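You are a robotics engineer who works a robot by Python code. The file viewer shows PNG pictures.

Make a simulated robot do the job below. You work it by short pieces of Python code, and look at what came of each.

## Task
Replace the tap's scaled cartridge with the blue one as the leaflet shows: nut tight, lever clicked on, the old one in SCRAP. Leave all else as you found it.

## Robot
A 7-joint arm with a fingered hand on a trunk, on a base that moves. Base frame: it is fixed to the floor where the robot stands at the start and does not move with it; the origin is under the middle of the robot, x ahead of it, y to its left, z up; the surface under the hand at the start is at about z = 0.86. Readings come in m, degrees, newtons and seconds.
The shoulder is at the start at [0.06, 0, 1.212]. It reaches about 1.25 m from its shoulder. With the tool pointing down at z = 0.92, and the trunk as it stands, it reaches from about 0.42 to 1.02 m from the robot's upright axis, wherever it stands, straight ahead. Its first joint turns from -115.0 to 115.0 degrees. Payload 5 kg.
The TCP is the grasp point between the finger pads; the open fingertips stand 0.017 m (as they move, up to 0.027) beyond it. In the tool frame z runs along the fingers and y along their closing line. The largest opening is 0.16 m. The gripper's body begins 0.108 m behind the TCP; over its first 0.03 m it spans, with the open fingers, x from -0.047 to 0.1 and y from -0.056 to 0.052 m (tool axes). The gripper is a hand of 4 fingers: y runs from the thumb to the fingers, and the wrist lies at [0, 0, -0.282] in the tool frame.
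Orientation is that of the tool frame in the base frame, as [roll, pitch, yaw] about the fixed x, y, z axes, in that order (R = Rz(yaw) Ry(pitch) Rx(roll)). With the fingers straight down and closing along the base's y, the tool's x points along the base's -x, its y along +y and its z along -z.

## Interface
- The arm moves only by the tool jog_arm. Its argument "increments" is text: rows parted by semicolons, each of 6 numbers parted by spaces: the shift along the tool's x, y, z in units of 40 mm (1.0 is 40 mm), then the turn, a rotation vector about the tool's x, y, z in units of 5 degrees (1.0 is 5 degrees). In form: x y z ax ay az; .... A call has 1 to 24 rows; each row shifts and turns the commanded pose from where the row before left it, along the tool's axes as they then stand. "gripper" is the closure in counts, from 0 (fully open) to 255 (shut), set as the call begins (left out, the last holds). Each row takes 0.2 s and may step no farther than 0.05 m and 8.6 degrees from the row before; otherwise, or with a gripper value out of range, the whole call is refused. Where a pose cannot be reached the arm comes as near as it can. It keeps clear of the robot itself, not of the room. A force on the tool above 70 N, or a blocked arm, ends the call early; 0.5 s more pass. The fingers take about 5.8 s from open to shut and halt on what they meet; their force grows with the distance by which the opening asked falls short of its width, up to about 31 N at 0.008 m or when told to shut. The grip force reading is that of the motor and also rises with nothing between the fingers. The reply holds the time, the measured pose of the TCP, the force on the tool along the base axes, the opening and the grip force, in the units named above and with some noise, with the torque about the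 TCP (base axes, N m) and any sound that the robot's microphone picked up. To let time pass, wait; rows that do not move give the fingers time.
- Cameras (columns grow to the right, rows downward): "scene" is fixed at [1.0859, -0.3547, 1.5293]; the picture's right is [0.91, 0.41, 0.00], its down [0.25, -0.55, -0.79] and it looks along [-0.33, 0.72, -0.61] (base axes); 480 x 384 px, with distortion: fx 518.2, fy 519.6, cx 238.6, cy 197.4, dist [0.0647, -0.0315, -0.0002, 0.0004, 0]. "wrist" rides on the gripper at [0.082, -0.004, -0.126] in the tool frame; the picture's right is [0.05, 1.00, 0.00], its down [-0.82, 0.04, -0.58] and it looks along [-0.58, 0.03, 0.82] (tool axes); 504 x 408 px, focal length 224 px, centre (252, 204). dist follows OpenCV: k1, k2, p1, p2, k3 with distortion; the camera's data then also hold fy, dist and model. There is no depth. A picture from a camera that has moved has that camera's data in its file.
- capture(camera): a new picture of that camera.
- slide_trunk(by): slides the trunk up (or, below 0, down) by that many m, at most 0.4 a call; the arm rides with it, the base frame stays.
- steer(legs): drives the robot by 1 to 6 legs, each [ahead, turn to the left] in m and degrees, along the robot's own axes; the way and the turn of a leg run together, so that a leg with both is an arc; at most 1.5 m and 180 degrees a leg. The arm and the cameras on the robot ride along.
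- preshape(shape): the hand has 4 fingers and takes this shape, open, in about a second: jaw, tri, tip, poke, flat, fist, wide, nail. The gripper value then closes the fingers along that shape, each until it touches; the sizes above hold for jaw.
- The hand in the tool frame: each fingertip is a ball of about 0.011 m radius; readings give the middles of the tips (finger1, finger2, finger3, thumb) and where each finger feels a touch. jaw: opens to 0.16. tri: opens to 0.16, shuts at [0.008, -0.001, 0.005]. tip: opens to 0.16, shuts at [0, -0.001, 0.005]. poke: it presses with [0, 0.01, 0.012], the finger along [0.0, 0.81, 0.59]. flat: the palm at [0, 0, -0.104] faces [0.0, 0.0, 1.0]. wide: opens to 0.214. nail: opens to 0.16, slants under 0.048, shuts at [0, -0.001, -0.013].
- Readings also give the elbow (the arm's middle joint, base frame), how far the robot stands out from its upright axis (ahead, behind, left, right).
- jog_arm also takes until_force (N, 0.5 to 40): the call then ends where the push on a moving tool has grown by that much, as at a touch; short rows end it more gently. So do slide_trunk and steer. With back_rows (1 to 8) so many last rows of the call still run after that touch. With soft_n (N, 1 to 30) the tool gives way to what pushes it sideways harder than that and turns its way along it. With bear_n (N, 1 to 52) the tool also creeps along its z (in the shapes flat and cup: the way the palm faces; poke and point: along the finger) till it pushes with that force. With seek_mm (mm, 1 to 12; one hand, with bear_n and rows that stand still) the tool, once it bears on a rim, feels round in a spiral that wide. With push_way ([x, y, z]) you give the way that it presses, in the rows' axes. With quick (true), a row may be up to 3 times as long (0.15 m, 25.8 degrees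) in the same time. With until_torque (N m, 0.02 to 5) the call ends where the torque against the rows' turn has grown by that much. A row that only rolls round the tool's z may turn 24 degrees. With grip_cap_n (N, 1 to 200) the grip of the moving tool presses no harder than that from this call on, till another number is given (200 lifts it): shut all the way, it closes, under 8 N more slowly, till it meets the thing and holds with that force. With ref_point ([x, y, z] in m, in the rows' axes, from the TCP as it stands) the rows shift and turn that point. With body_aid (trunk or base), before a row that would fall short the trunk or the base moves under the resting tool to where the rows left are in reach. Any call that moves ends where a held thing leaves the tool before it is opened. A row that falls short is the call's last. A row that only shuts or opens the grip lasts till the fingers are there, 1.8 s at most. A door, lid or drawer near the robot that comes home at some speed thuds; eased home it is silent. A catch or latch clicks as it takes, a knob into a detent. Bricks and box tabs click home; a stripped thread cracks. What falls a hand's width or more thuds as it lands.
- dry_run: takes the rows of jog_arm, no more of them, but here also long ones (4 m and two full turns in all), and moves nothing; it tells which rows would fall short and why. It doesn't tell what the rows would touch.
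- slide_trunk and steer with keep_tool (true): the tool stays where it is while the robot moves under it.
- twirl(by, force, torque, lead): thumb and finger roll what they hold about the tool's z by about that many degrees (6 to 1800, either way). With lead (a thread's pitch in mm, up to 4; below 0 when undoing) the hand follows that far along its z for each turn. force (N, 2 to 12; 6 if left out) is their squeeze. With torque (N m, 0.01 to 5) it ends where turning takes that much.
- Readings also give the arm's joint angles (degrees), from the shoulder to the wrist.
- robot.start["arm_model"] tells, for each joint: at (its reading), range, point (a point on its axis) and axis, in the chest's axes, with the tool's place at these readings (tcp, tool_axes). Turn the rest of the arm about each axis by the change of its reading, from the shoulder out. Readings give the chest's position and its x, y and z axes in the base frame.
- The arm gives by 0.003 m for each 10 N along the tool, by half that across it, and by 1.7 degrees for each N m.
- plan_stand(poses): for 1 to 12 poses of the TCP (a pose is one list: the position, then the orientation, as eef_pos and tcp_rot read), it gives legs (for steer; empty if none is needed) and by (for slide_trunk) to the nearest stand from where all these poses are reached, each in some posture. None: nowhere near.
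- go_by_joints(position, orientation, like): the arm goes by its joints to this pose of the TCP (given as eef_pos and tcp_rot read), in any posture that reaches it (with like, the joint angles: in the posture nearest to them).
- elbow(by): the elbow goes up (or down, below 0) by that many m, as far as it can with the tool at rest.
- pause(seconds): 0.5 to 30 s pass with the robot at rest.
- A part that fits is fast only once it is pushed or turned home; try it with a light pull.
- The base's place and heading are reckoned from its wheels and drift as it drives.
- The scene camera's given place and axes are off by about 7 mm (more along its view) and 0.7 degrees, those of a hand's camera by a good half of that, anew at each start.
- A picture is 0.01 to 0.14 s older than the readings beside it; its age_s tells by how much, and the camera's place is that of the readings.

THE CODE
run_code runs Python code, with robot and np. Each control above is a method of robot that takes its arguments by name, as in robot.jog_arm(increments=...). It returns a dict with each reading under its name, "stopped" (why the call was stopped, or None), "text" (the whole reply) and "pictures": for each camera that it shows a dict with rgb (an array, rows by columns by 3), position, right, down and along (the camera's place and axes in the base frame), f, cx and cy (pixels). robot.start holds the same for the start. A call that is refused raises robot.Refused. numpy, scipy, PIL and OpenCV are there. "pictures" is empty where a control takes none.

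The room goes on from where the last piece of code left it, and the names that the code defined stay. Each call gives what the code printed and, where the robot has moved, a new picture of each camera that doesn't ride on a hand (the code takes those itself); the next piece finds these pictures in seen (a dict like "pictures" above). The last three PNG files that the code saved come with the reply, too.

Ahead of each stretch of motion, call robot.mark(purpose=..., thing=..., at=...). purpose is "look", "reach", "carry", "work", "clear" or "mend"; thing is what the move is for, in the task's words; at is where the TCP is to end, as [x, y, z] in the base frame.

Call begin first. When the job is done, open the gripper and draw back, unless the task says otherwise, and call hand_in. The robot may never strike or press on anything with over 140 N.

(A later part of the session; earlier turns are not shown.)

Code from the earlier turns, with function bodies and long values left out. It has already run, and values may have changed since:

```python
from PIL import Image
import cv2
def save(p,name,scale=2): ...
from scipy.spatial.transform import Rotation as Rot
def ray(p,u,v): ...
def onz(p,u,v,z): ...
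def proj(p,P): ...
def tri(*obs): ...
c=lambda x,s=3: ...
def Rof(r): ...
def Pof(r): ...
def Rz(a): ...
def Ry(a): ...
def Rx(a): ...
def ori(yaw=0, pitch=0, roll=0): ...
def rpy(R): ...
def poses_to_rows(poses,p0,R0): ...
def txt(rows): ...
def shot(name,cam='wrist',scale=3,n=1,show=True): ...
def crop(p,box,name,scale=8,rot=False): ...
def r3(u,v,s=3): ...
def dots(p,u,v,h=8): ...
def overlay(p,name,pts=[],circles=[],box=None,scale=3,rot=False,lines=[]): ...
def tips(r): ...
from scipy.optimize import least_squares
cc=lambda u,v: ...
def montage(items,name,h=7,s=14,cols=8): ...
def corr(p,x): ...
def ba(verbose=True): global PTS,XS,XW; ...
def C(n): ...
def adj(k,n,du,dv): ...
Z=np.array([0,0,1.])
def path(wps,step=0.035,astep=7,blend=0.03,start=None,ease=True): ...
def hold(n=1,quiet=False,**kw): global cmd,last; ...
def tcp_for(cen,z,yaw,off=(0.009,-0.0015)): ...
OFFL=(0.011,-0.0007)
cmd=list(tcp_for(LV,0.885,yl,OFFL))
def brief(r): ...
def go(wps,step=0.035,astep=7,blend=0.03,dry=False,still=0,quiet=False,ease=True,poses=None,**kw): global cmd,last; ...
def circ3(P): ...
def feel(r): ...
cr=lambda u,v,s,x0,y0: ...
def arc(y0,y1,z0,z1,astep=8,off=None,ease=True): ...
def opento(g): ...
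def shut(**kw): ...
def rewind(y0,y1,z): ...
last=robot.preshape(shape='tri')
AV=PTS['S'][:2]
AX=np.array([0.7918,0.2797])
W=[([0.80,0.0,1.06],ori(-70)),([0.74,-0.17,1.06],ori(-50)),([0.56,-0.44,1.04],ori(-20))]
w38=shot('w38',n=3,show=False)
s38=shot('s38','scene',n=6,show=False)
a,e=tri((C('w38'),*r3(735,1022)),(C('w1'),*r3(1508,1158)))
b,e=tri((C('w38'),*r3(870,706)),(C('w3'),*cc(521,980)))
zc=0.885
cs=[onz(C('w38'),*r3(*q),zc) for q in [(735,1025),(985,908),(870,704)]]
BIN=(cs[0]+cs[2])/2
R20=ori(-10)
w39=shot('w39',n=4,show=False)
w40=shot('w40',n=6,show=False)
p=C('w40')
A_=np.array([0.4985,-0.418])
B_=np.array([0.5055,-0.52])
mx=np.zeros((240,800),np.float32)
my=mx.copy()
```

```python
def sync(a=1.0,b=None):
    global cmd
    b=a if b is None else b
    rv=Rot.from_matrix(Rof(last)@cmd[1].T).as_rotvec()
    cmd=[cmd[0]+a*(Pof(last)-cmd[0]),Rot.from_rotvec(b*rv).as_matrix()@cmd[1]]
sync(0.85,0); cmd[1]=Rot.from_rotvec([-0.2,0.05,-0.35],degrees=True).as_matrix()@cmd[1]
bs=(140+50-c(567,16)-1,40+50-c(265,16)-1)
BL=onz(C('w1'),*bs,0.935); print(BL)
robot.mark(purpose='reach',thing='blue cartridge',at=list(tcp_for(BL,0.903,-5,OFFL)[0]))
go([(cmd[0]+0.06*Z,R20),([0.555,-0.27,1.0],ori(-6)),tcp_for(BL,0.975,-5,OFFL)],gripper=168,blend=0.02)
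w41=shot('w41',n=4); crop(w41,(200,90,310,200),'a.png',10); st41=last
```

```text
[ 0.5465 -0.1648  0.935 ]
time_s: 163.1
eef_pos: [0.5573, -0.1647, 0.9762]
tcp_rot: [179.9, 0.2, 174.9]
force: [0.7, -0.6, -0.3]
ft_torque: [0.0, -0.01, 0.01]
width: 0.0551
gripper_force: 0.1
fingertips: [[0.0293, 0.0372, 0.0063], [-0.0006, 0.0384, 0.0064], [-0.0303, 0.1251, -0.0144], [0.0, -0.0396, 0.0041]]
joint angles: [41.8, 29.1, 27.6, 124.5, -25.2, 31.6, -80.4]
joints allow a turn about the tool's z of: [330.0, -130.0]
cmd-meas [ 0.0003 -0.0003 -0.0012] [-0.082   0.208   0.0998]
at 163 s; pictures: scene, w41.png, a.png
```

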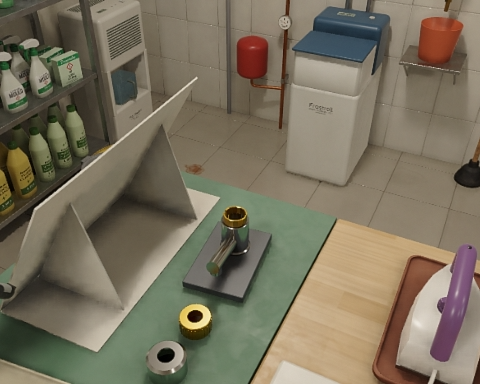

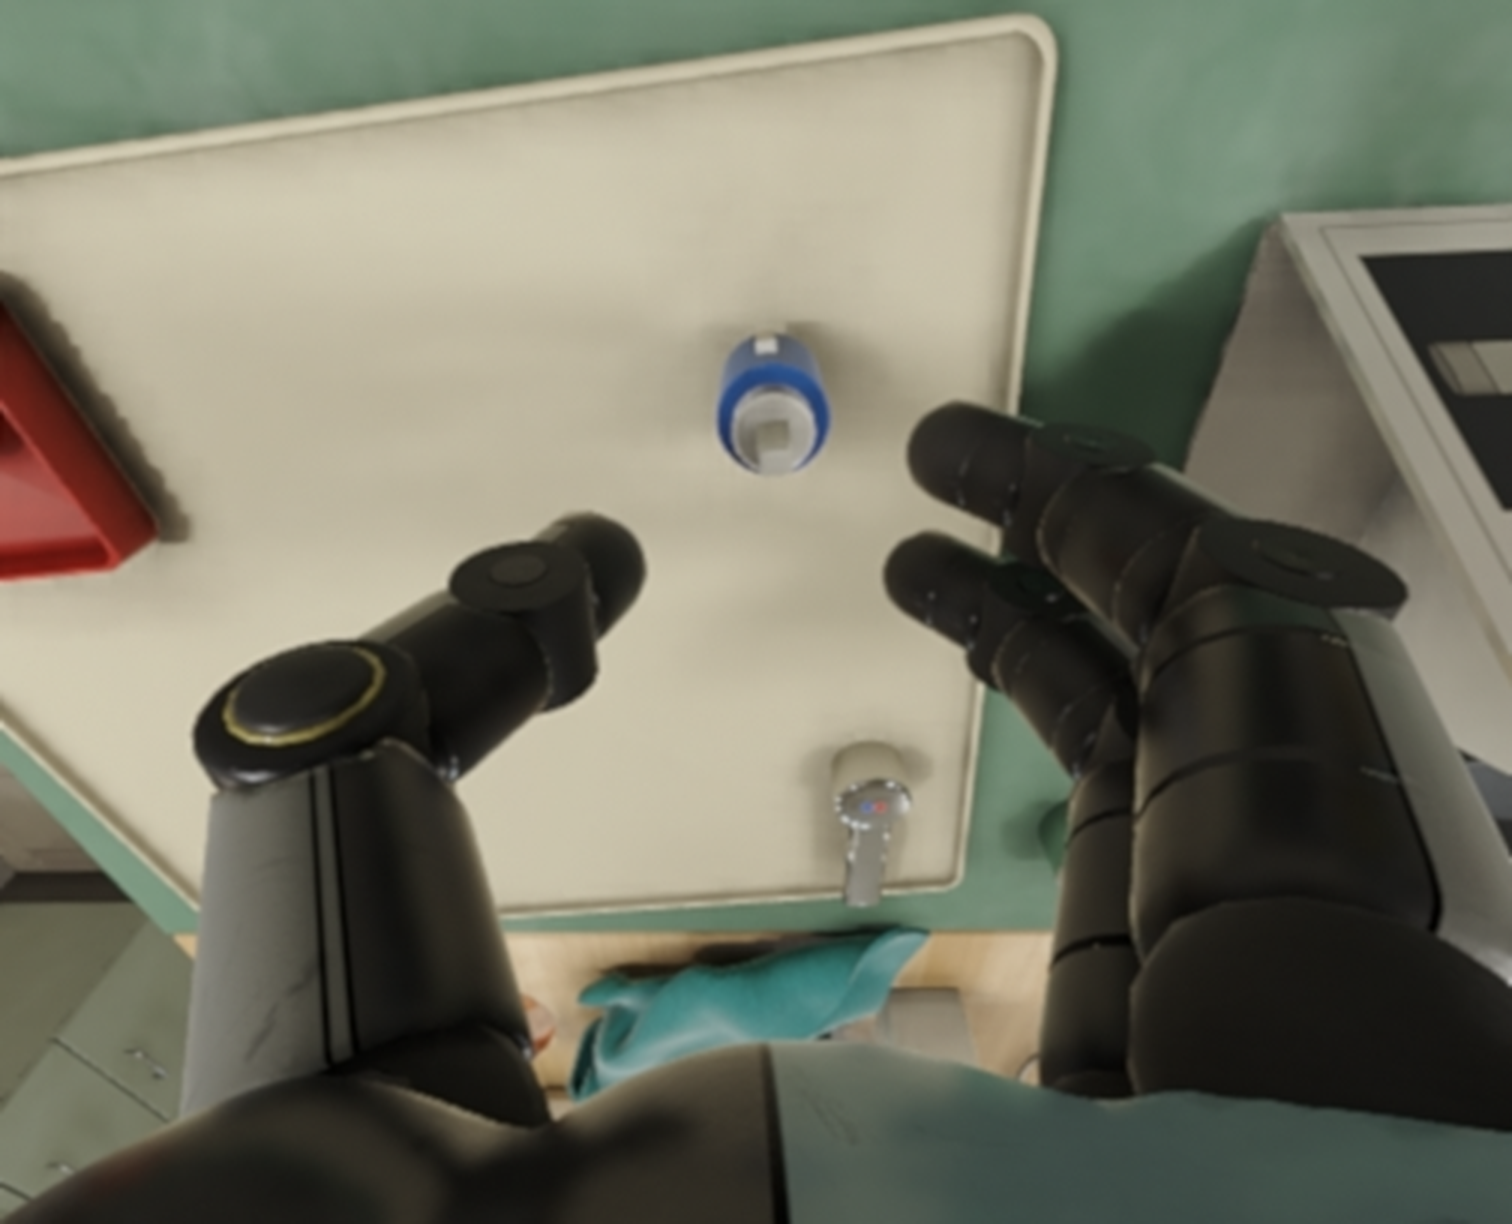

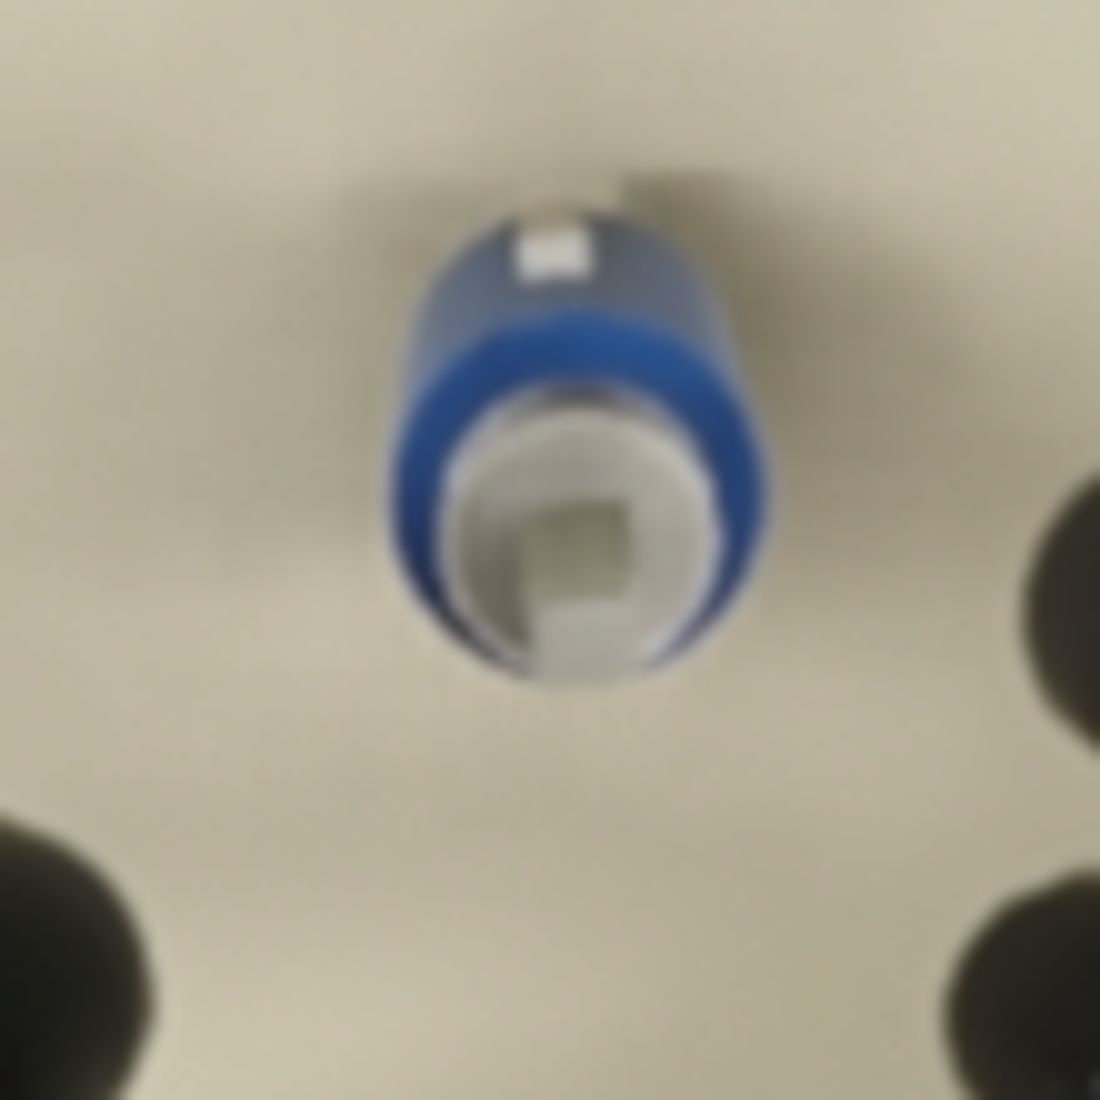

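```python
p=C('w41'); BL=onz(p,*cr(578,497,10,200,90),0.9015); key=onz(p,*cr(554,252,10,200,90),0.890); print(BL,key,np.degrees(np.arctan2(*(key-BL)[1::-1])),np.linalg.norm((key-BL)[:2]))
p=C('w31'); o=onz(p,*cr(537,501,10,200,90),0.9635); key=onz(p,*cr(331,457,10,200,90),0.952); print(o,key,np.degrees(np.arctan2(*(key-o)[1::-1])))
overlay(C('w41'),'a.png',[np.r_[BL[:2],0.933]],[(BL,0.0175),(BL+0.011*Z,0.012),(BL-0.04*Z,0.0175)],box=(200,90,310,200),scale=8)
g=tcp_for(BL,0.901,-10,(0.0095,-0.0007))
go([g],step=0.015,gripper=172,still=1); st42=last
w42=shot('w42',n=4,show=False); overlay(C('w42'),'b.png',[np.r_[BL[:2],0.933]],[(BL,0.0175),(BL+0.011*Z,0.012),(BL-0.04*Z,0.0175)],box=(190,115,320,230),scale=9)
crop(w42,(190,115,320,230),'c.png',9)
```

```text
[ 0.5449 -0.1625  0.9015] [ 0.5261 -0.1639  0.89  ] -175.6628469085005 0.01890116812276636
[0.7909 0.2793 0.9635] [0.7713 0.277  0.952 ] -173.38223839831775
time_s: 165.0
eef_pos: [0.5544, -0.1605, 0.9029]
tcp_rot: [-180.0, 0.0, 170.2]
force: [-0.2, 0.0, -0.2]
ft_torque: [0.02, -0.01, 0.02]
width: 0.0509
gripper_force: 0.1
fingertips: [[0.0299, 0.0375, 0.0061], [0.0004, 0.0363, 0.0067], [-0.0305, 0.1243, -0.0145], [-0.0005, -0.0371, 0.0038]]
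joint angles: [34.9, 35.9, 19.6, 125.2, -29.7, 23.4, -71.5]
joints allow a turn about the tool's z of: [330.0, -130.0]
cmd-meas [-0.     -0.003  -0.0019] [ 0.  -0.  -0.2]
at 165 s; pictures: scene, a.png, b.png, c.png
```

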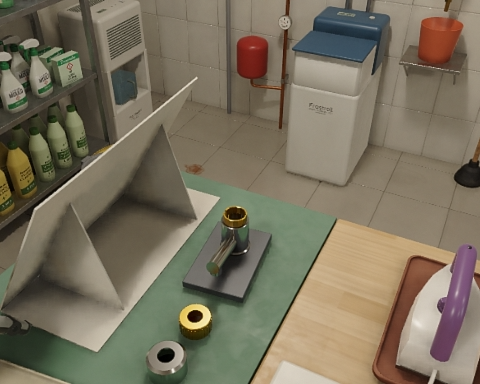

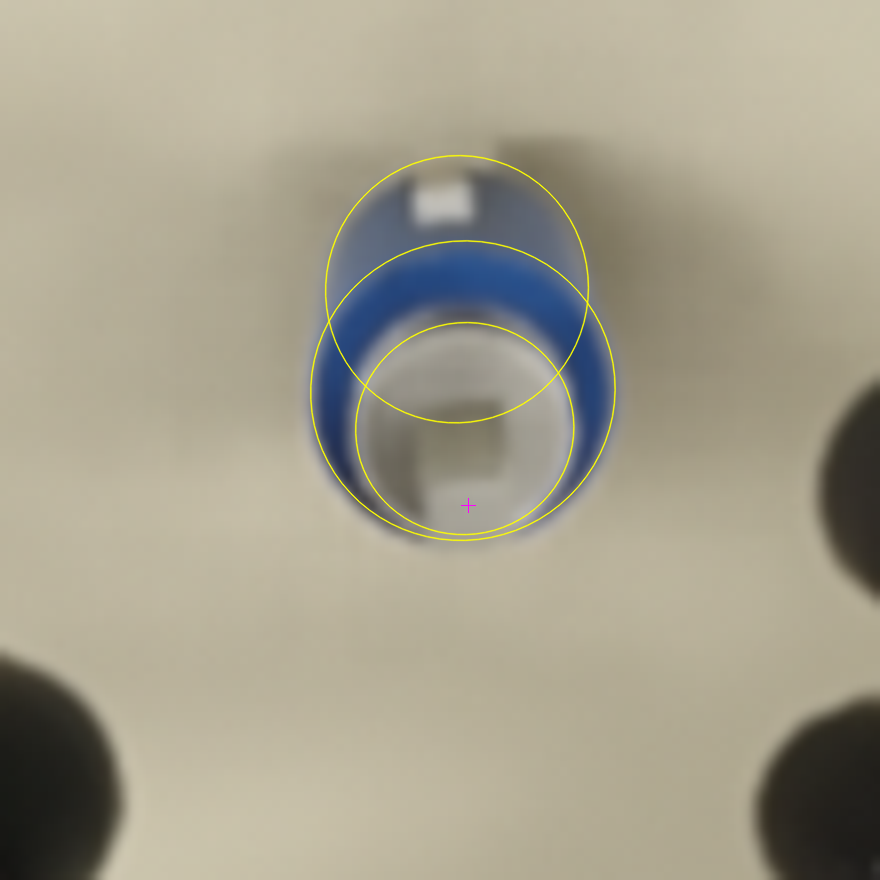

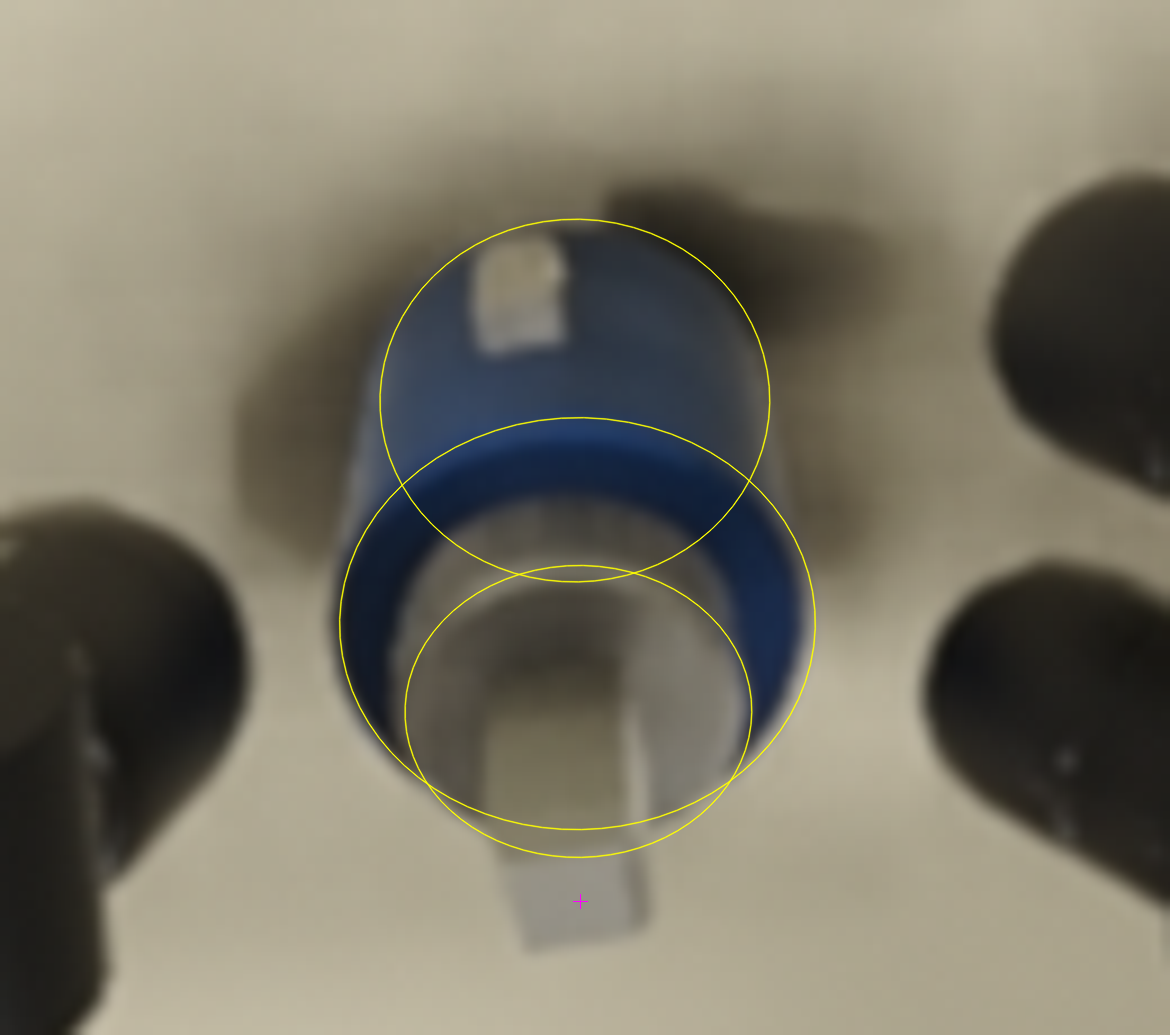

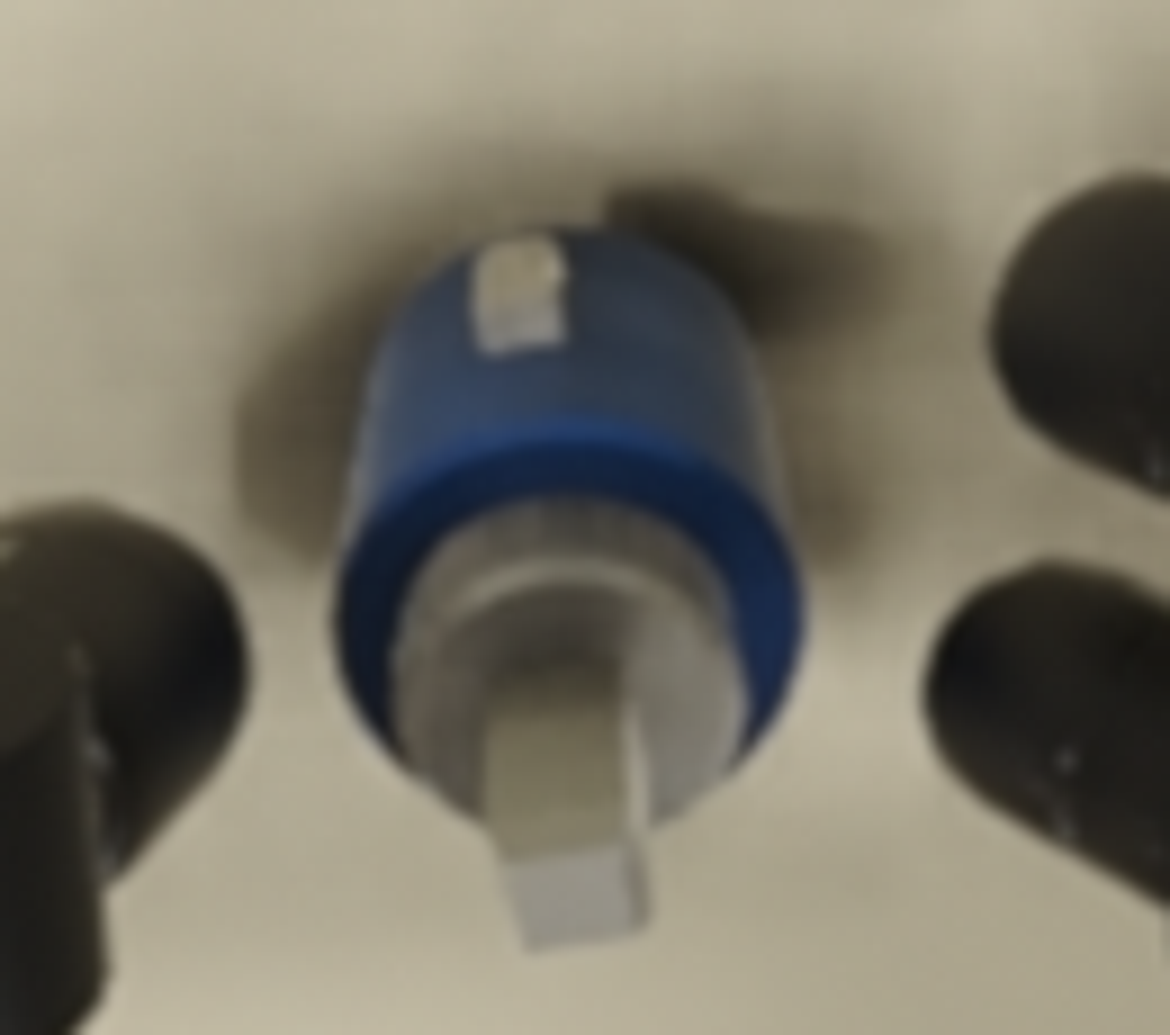

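```python
go([(cmd[0]+[0,-0.0016,-0.002],cmd[1])],step=0.003,gripper=185,still=1)
shut(grip_cap_n=14); feel(last); st43=last
w43=shot('w43',n=4,show=False); crop(w43,(190,115,320,230),'c.png',9)
```

```text
time_s: 166.5
eef_pos: [0.5537, -0.1636, 0.9012]
tcp_rot: [-180.0, 0.0, 170.3]
force: [0.3, 0.4, 0.2]
ft_torque: [0.02, 0.02, -0.02]
width: 0.0426
gripper_force: 0.0
fingertips: [[0.03, 0.0319, 0.0072], [0.0003, 0.0333, 0.0069], [-0.03, 0.1179, -0.0089], [0.0002, -0.0334, 0.0044]]
joint angles: [35.0, 36.2, 19.4, 125.0, -29.9, 23.2, -71.6]
joints allow a turn about the tool's z of: [330.0, -130.0]
cmd-meas [ 0.0007 -0.0015 -0.0022] [ 0.  -0.  -0.3]
time_s: 168.4
eef_pos: [0.5536, -0.1636, 0.9011]
tcp_rot: [-180.0, 0.0, 170.3]
force: [-0.2, -0.2, 0.0]
mean force: [-0.03, 0.18, -0.1]
ft_torque: [0.01, 0.0, 0.01]
width: 0.0249
gripper_force: 10.1
fingertips: [[0.0297, 0.0124, 0.0062], [0.0005, 0.024, 0.0062], [-0.0305, 0.1072, -0.0015], [0.0002, -0.0272, 0.0033]]
touch: [[0.0225, 0.0079, 0.006], [0.0024, 0.0156, 0.0063], -, [0.0028, -0.0173, 0.004]]
joint angles: [35.0, 36.2, 19.4, 125.0, -29.9, 23.2, -71.6]
joints allow a turn about the tool's z of: [330.0, -130.0]
tips circle [ 0.0072 -0.0016] 0.026505793820298492 [ 0.5462 -0.164   0.9011]
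at 168 s; pictures: scene, c.png
```

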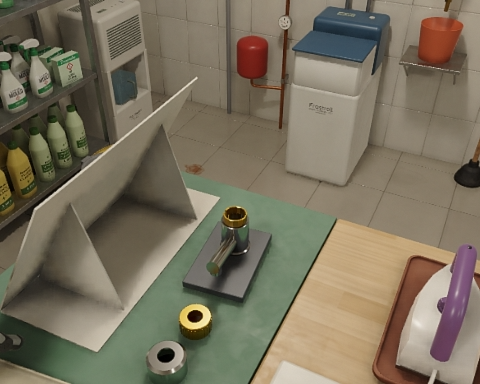

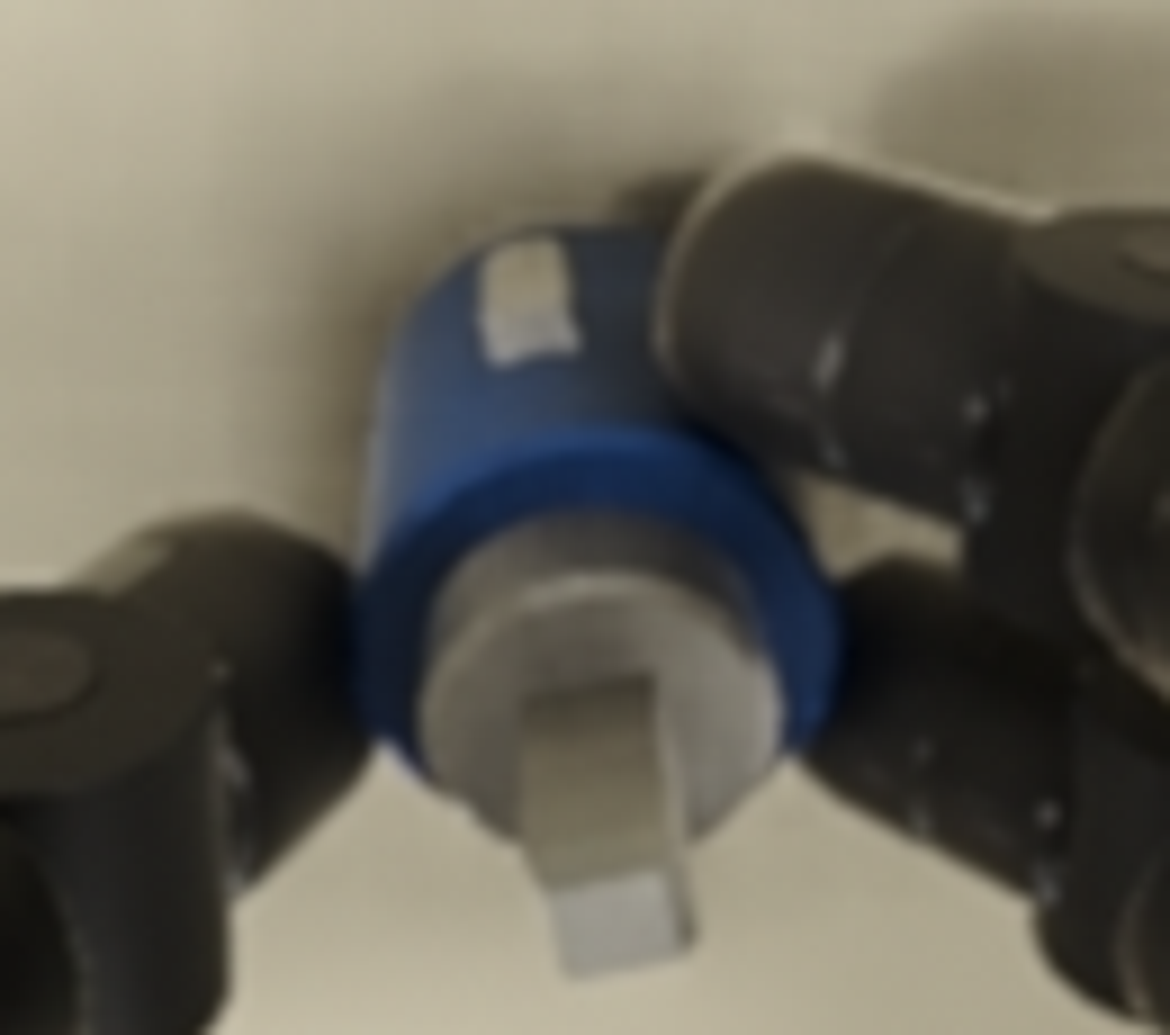

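```python
OFFB=(0.0075,-0.0012)
sync(0.5,0.5)
robot.mark(purpose='carry',thing='blue cartridge',at=list(tcp_for(AX,0.969,-12,OFFB)[0]))
go([(cmd[0]+0.03*Z,ori(-10))],step=0.012)
w44=shot('w44',n=4,show=False); crop(w44,(190,115,320,230),'a.png',9)
ok=last['width']>0.02 and last['force'][2]<0.3 and all(t is not None and t!='-' for t in [last['touch'][i] for i in (0,1,3)])
print(ok,last['touch'])
if ok:
    W=[([0.57,-0.17,0.975],ori(-10)),([0.70,-0.175,1.01],ori(-10)),([0.815,-0.1,1.03],ori(-11)),([0.805,0.21,1.04],ori(-12)),tcp_for(AX,1.012,-12,OFFB)]
    go(W,blend=0.04,step=0.038); st45=last
    w45=shot('w45',n=5,show=False); crop(w45,(190,100,320,230),'b.png',9)
    s45=shot('s45','scene',n=5,show=False); crop(s45,(200,160,275,245),'c.png',12)
```

```text
time_s: 169.9
eef_pos: [0.5552, -0.1648, 0.9302]
tcp_rot: [-180.0, 0.0, 169.9]
force: [0.7, 0.3, -0.5]
ft_torque: [0.0, 0.0, 0.02]
width: 0.0234
gripper_force: 14.0
fingertips: [[0.0297, 0.0124, 0.0062], [0.0005, 0.024, 0.0062], [-0.0301, 0.0949, 0.0042], [0.0003, -0.0253, 0.0045]]
touch: [[0.0228, 0.0083, 0.0068], [0.0016, 0.0164, 0.0056], -, [0.0029, -0.017, 0.0044]]
joint angles: [37.1, 33.2, 22.0, 125.0, -27.6, 26.3, -73.1]
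joints allow a turn about the tool's z of: [330.0, -130.0]
cmd-meas [-0.0012  0.0005 -0.0002] [ 0.  -0.   0.1]
True [[0.0228, 0.0083, 0.0068], [0.0016, 0.0164, 0.0056], None, [0.0029, -0.017, 0.0044]]
time_s: 175.1
eef_pos: [0.7988, 0.2792, 1.0124]
tcp_rot: [179.6, -0.2, 168.2]
force: [-0.6, -0.4, -0.1]
ft_torque: [-0.01, 0.01, -0.01]
width: 0.0231
gripper_force: 14.1
fingertips: [[0.0297, 0.0124, 0.0062], [0.0005, 0.024, 0.0062], [-0.0301, 0.0949, 0.0042], [0.0003, -0.0253, 0.0045]]
touch: [[0.0223, 0.0086, 0.006], [0.0022, 0.0158, 0.0059], -, [0.003, -0.0165, 0.0042]]
joint angles: [-4.2, 48.8, 26.9, 79.8, -23.6, 56.8, -42.2]
joints allow a turn about the tool's z of: [260.0, -150.0]
cmd-meas [ 0.0006  0.0001 -0.0004] [-0.4326 -0.1132 -0.1993]
at 175 s; pictures: scene, a.png, b.png, c.png
```

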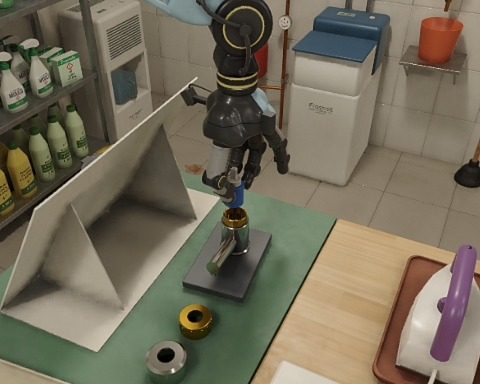

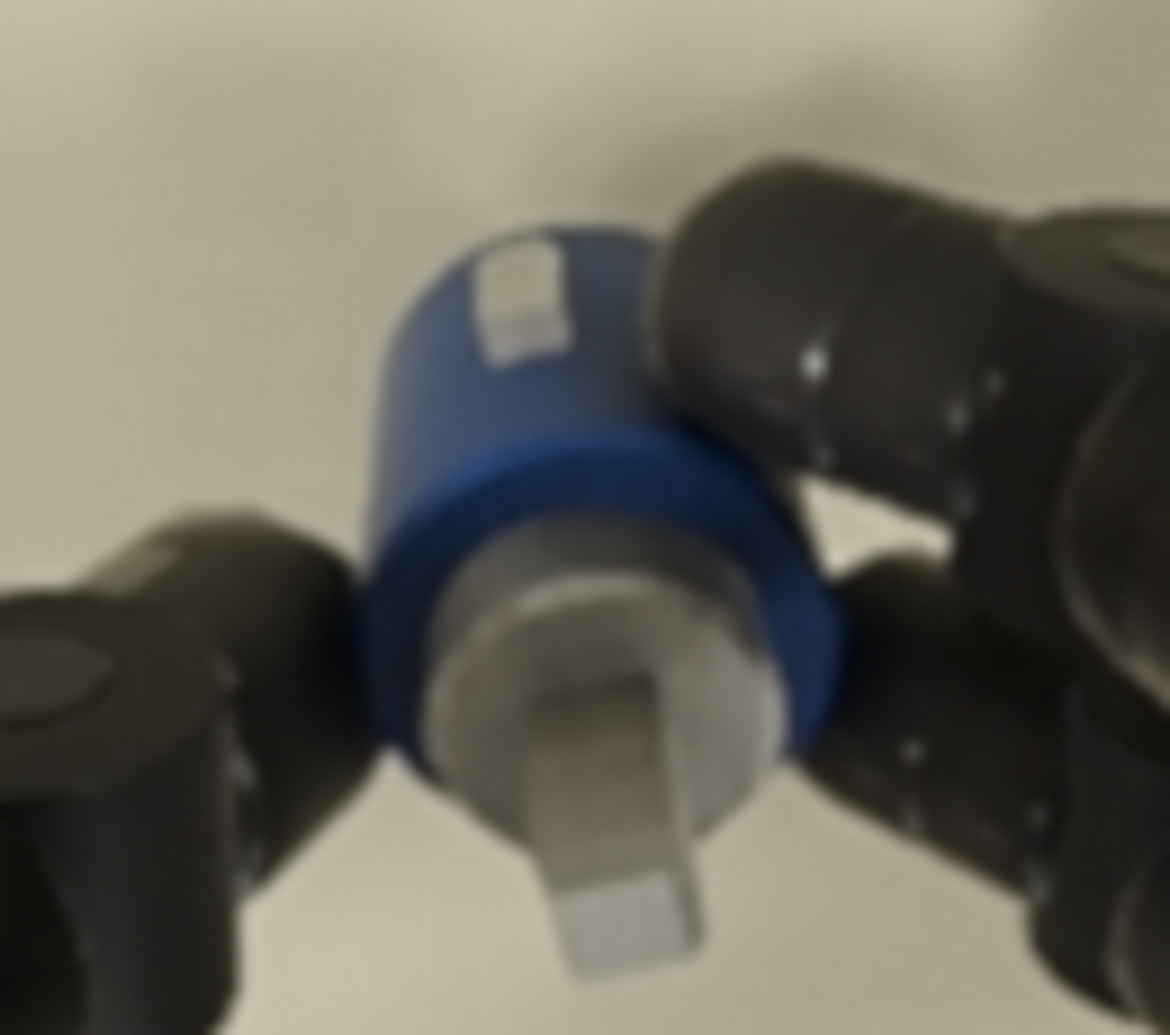

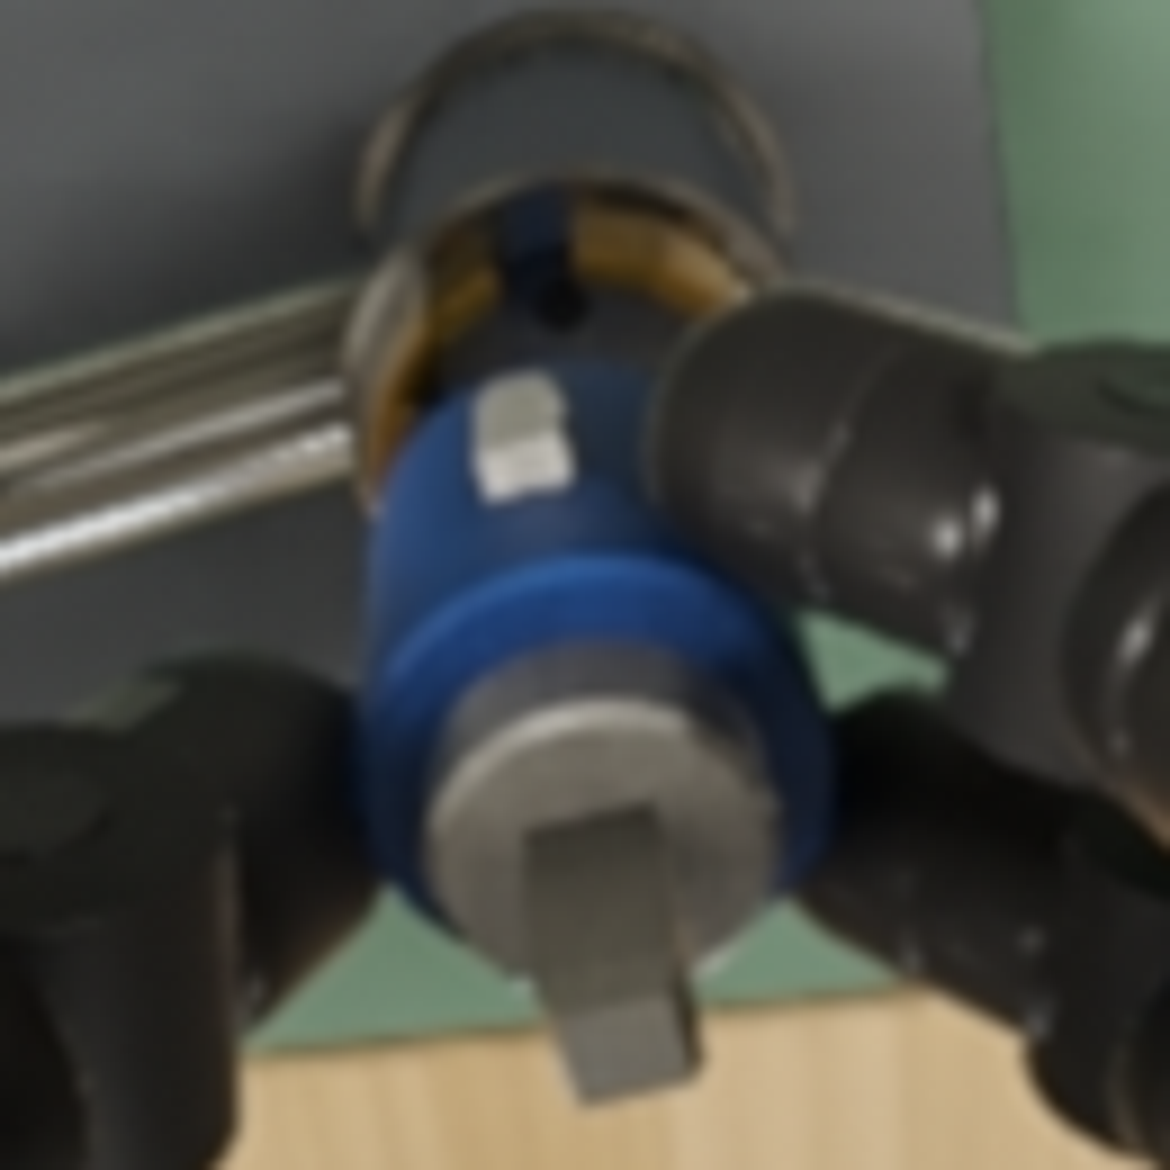

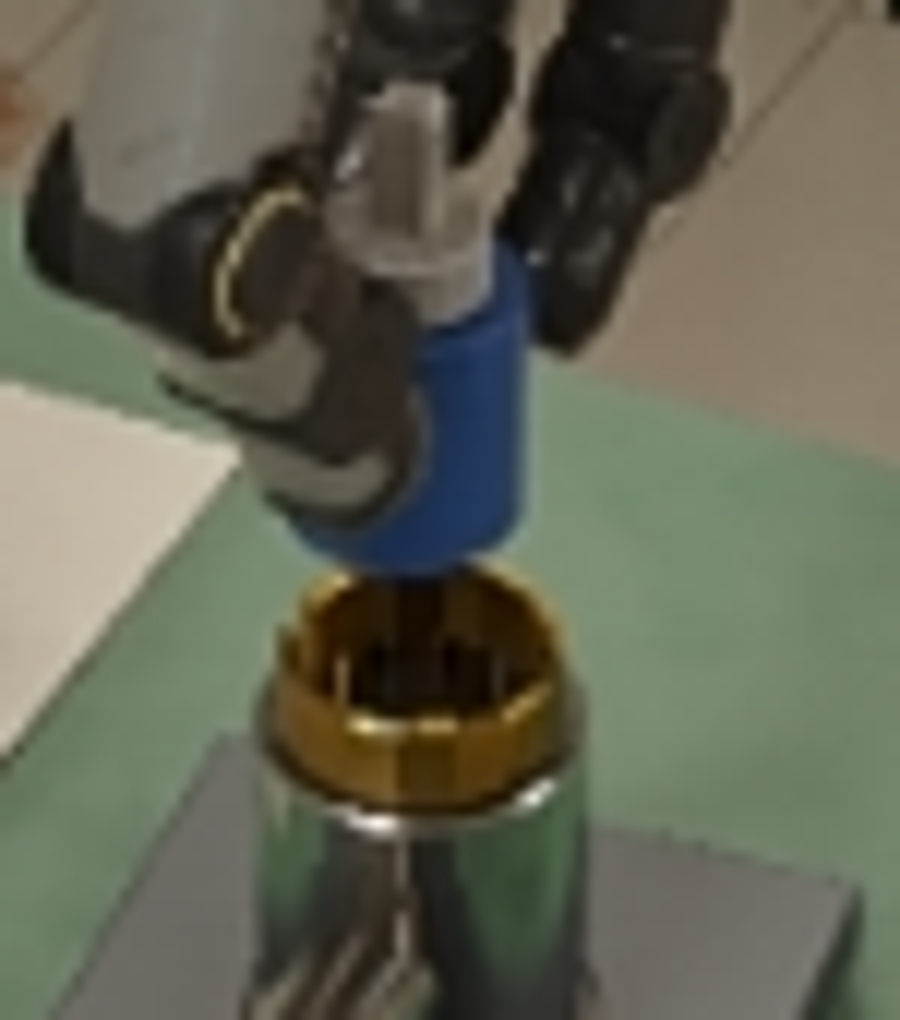

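```python
def circ_pts(cen,r,n=Z,N=360):
    n=np.array(n,float)/np.linalg.norm(n); a=np.cross(n,[1,0.1,0]);a/=np.linalg.norm(a);b=np.cross(n,a); t=np.linspace(0,2*np.pi,N,endpoint=False)[:,None]
    return cen+r*(np.cos(t)*a+np.sin(t)*b)
def projN(p,P):
    q=np.array(P)-p['position']; x=q@p['right']/(q@p['along']); y=q@p['down']/(q@p['along'])
    if 'dist' in p:
        k1,k2,p1,p2,k3=p['dist']; r2=x*x+y*y; s=1+k1*r2+k2*r2*r2
        x,y=x*s+2*p1*x*y+p2*(r2+2*x*x), y*s+p1*(r2+2*y*y)+2*p2*x*y
    return np.c_[p['cx']+p['f']*x,p['cy']+p.get('fy',p['f'])*y]
def cdist(p,cen,r,n,uv):
    q=projN(p,circ_pts(cen,r,n)); out=[]
    for u in uv:
        i=np.argmin(((q-u)**2).sum(1)); t=q[(i+1)%len(q)]-q[i-1]; t/=np.linalg.norm(t); nn=np.array([t[1],-t[0]])
        if nn@(q[i]-q.mean(0))<0: nn=-nn
        out.append(nn@(u-q[i]))
    return out
W9=lambda L:[np.array(cr(u,v,9,190,100)) for u,v in L]; S12=lambda L:[np.array(cr(u,v,12,200,160)) for u,v in L]
def model(x):
    R=Rot.from_rotvec([x[3],x[4],0]).as_matrix()@Rz(np.degrees(x[5])); return x[:3],R
def res(x):
    c0,R=model(x); n=R[:,2]; pw_=C('w45'); pw_['position']=pw_['position']+x[6:9]; ps_=C('s45'); Lb=x[9]
    r=list(x[6:9]/0.001*0.5)+[(Lb-0.039)/0.001*0.5]
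    r+=list(proj(pw_,c0+0.0317*n)-W9([(628,1054)])[0])+list(proj(ps_,c0+0.0317*n)-S12([(410,100)])[0])
    r+=cdist(pw_,c0+0.011*n,0.012,n,W9([(425,850),(782,845),(603,700)]))
    r+=cdist(pw_,c0-0.0005*n,0.0175,n,W9([(358,770),(838,765),(598,555),(440,618),(740,603)]))
    r+=cdist(pw_,c0-Lb*n,0.0175,n,W9([(590,361),(440,402),(395,465)]))
    r+=cdist(ps_,c0-Lb*n,0.0175,n,S12([(408,578),(525,500),(330,560),(490,555)]))
    r+=cdist(ps_,c0,0.0175,n,S12([(532,280)]))+cdist(ps_,c0+0.011*n,0.012,n,S12([(493,220),(410,272)]))
    r+=list(proj(pw_,c0+R@[-0.0192,0,-0.012])-W9([(525,466)])[0])
    r+=cdist(pw_,np.r_[AV,0.938],0.025,Z,W9([(342,390),(575,172),(720,215),(430,238)]))
    r+=cdist(pw_,np.r_[AV,0.952],0.0183,Z,W9([(620,283),(690,318),(470,322),(425,375)]))
    return np.array(r)
so=least_squares(res,np.r_[AV,1.012,0,0,0.08,0,0,0,0.039],x_scale=[1e-3]*3+[0.01]*3+[1e-3]*4,diff_step=None)
x=so.x; c0,R=model(x); n=R[:,2]; print(x[:3],np.degrees(x[3:6]),x[6:],so.fun.round(1))
print('top-axis',c0[:2]-AV,'bottom-axis',(c0-x[9]*n)[:2]-AV,(c0-x[9]*n)[2])
pw_=C('w45'); pw_['position']=pw_['position']+x[6:9]
sl=onz(pw_,*W9([(535,272)])[0],0.952); print('slot',np.degrees(np.arctan2(sl[1]-AV[1],sl[0]-AV[0]))+180, np.linalg.norm(onz(pw_,*W9([(497,280)])[0],0.952)-onz(pw_,*W9([(573,265)])[0],0.952)))
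cir=[(c0+0.011*n,0.012,n),(c0,0.0175,n),(c0-x[9]*n,0.0175,n),(np.r_[AV,0.952],0.0183),(np.r_[AV,0.952],0.0215),(np.r_[AV,0.938],0.025)]
overlay(pw_,'a.png',[c0+0.0317*n,c0+R@[-0.0192,0,-0.012],np.r_[AV,0.952]+Rz(4.9)@[-0.02,0,0]],cir,box=(190,100,320,230),scale=9)
overlay(C('s45'),'b.png',[c0+0.0317*n],cir,box=(200,160,275,245),scale=12)
```

```text
[0.7895 0.2788 1.0149] [-1.936   0.8125  4.5558] [-0.0013  0.      0.0001  0.0383] [-0.7  0.   0.  -0.4 -0.2 -0.   0.2 -0.3  0.5  0.1  0.9 -0.4  0.2 -0.2 -0.9 -1.1 -0.1  0.5 -0.1 -0.1  0.2 -0.3 -0.2  0.1 -0.2  0.1  0.2  0.6  0.2
  0.  -0.3 -0.9  0.6 -0.2  0.3  0. ]
top-axis [-0.0021  0.0002] bottom-axis [-0.0026 -0.0011] 0.9766643562267634
slot 4.6206437157098605 0.007215905876085238
at 175 s; pictures: a.png, b.png
```

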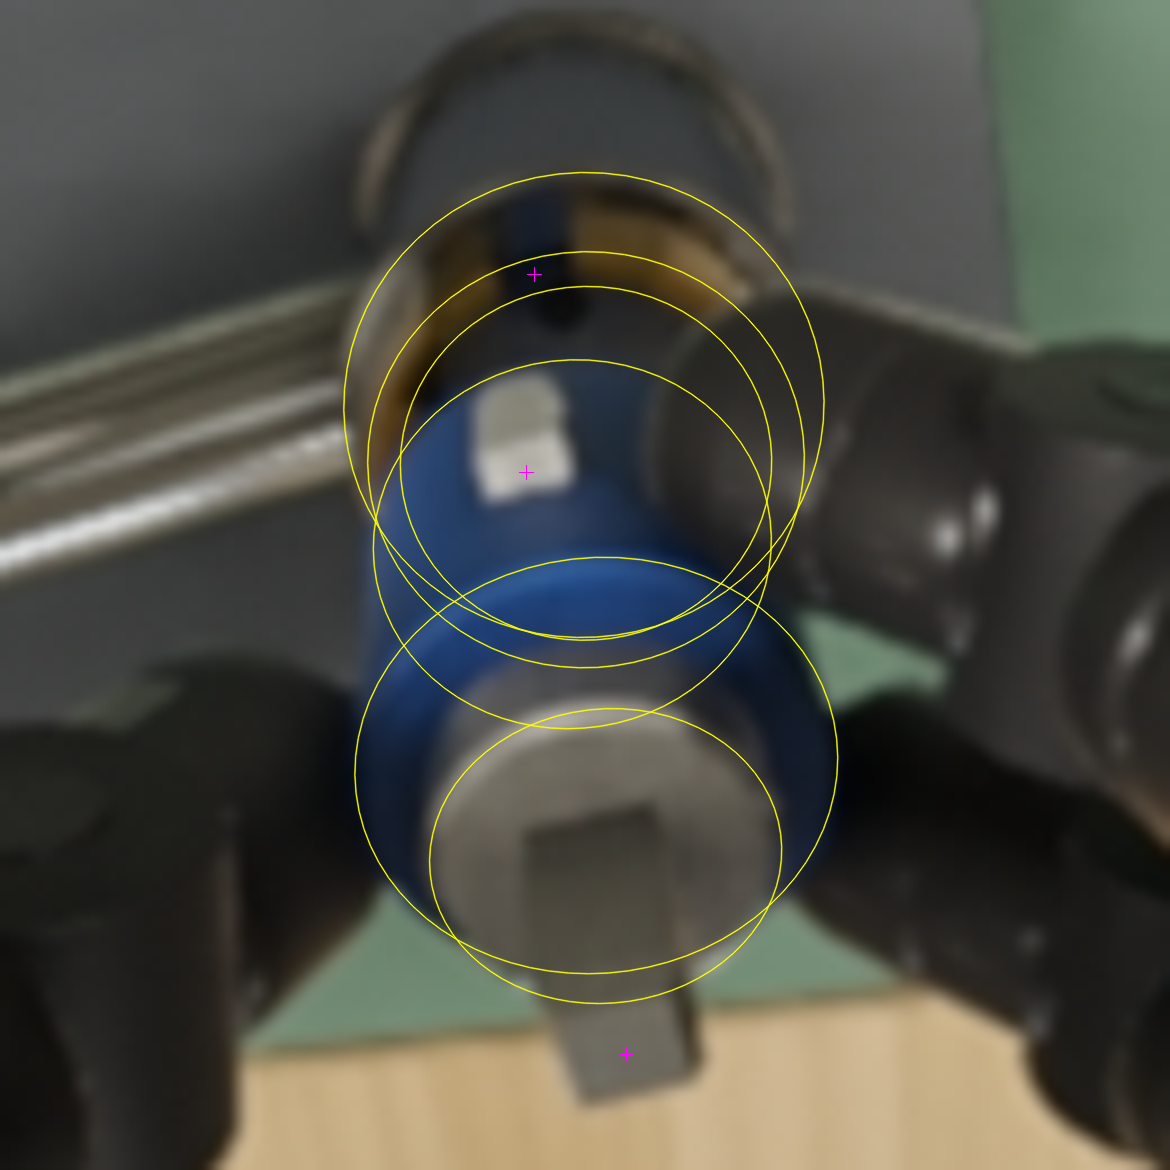

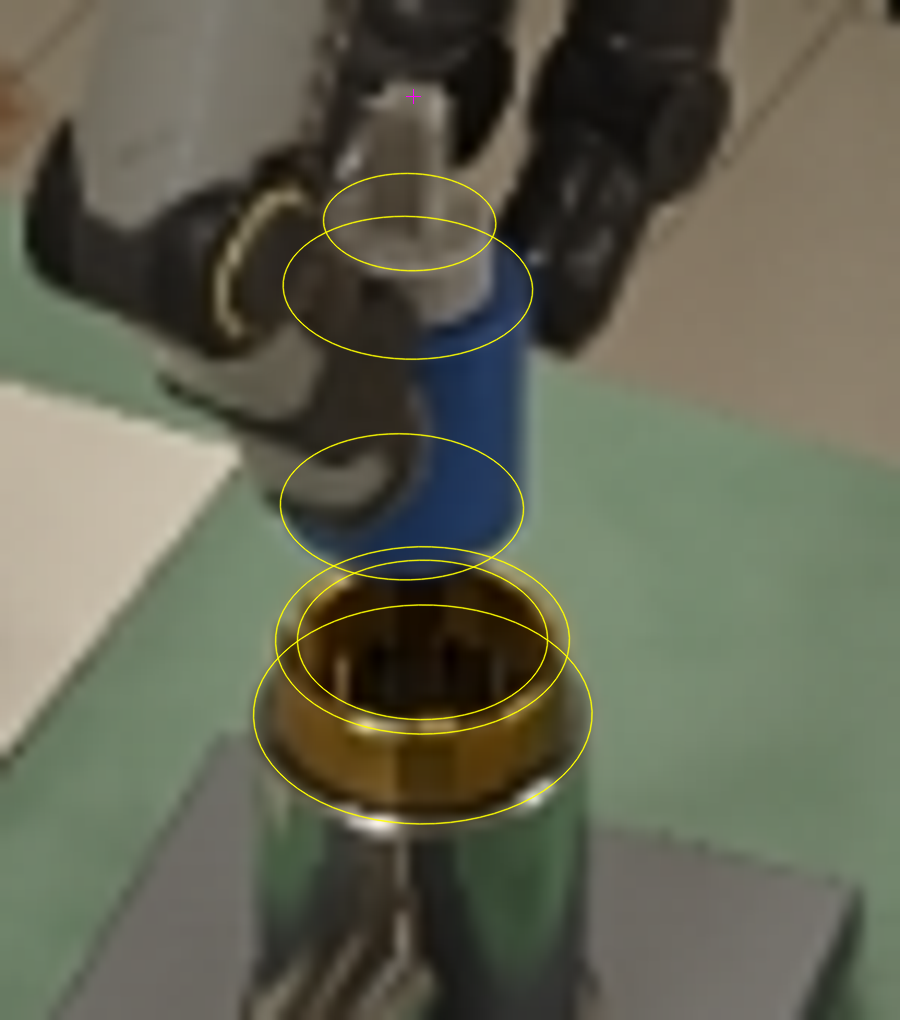

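```python
dR=Rot.from_rotvec([1.9,-0.7,0.3],degrees=True).as_matrix()
cc0=cmd[0]+cmd[1]@[0.0078,-0.0015,-0.0025]
tgt=(cc0+dR@(cmd[0]-cc0)+[0.0017,-0.0002,-0.020],dR@cmd[1])
IN_c=Rof(st45).T@(c0-x[6:9]-Pof(st45)); IN_R=Rof(st45).T@R; print(IN_c)
go([tgt],step=0.006,still=1); st46=last
w46=shot('w46',n=5,show=False); s46=shot('s46','scene',n=5,show=False)
def show_cart(wn,sn,st,d=np.zeros(3)):
    c0=Pof(st)+d+Rof(st)@IN_c; R=Rof(st)@IN_R; n=R[:,2]; pw_=C(wn); pw_['position']=pw_['position']+d
    print('top',c0[:2]-AV,'bottom',(c0-0.0383*n)[:2]-AV,(c0-0.0383*n)[2],Rot.from_matrix(R).as_rotvec(degrees=True))
    cir=[(c0,0.0175,n),(c0-0.0383*n,0.0175,n),(np.r_[AV,0.952],0.0183),(np.r_[AV,0.938],0.025)]
    overlay(pw_,'a.png',[c0+0.0317*n,c0+R@[-0.0192,0,-0.012],np.r_[AV,0.952]+Rz(4.9)@[-0.02,0,0]],cir,box=(190,100,320,230),scale=9)
    overlay(C(sn),'b.png',[c0+0.0317*n],cir,box=(200,160,275,245),scale=12)
show_cart('w46','s46',st46); crop(w46,(190,100,320,230),'c.png',9)
```

```text
[ 0.0077 -0.0021 -0.0024]
time_s: 176.9
eef_pos: [0.8009, 0.2784, 0.9932]
tcp_rot: [178.0, 0.3, 168.3]
force: [0.1, 0.4, -0.4]
ft_torque: [0.0, 0.03, 0.02]
width: 0.0231
gripper_force: 14.0
fingertips: [[0.0297, 0.0124, 0.0062], [0.0005, 0.024, 0.0062], [-0.0301, 0.0949, 0.0042], [0.0003, -0.0253, 0.0045]]
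touch: [[0.0234, 0.0074, 0.0055], [0.0013, 0.0158, 0.0057], -, [0.0032, -0.0168, 0.0034]]
joint angles: [-3.4, 49.7, 27.0, 81.0, -23.5, 53.5, -42.5]
joints allow a turn about the tool's z of: [260.0, -150.0]
cmd-meas [ 0.0002  0.0008 -0.0011] [ 0.0042  0.0044 -0.0051]
top [ 0.0013 -0.0008] bottom [ 0.0013 -0.0011] 0.9572227708787614 [-0.472   0.0142  4.6537]
at 177 s; pictures: scene, a.png, b.png, c.png
```

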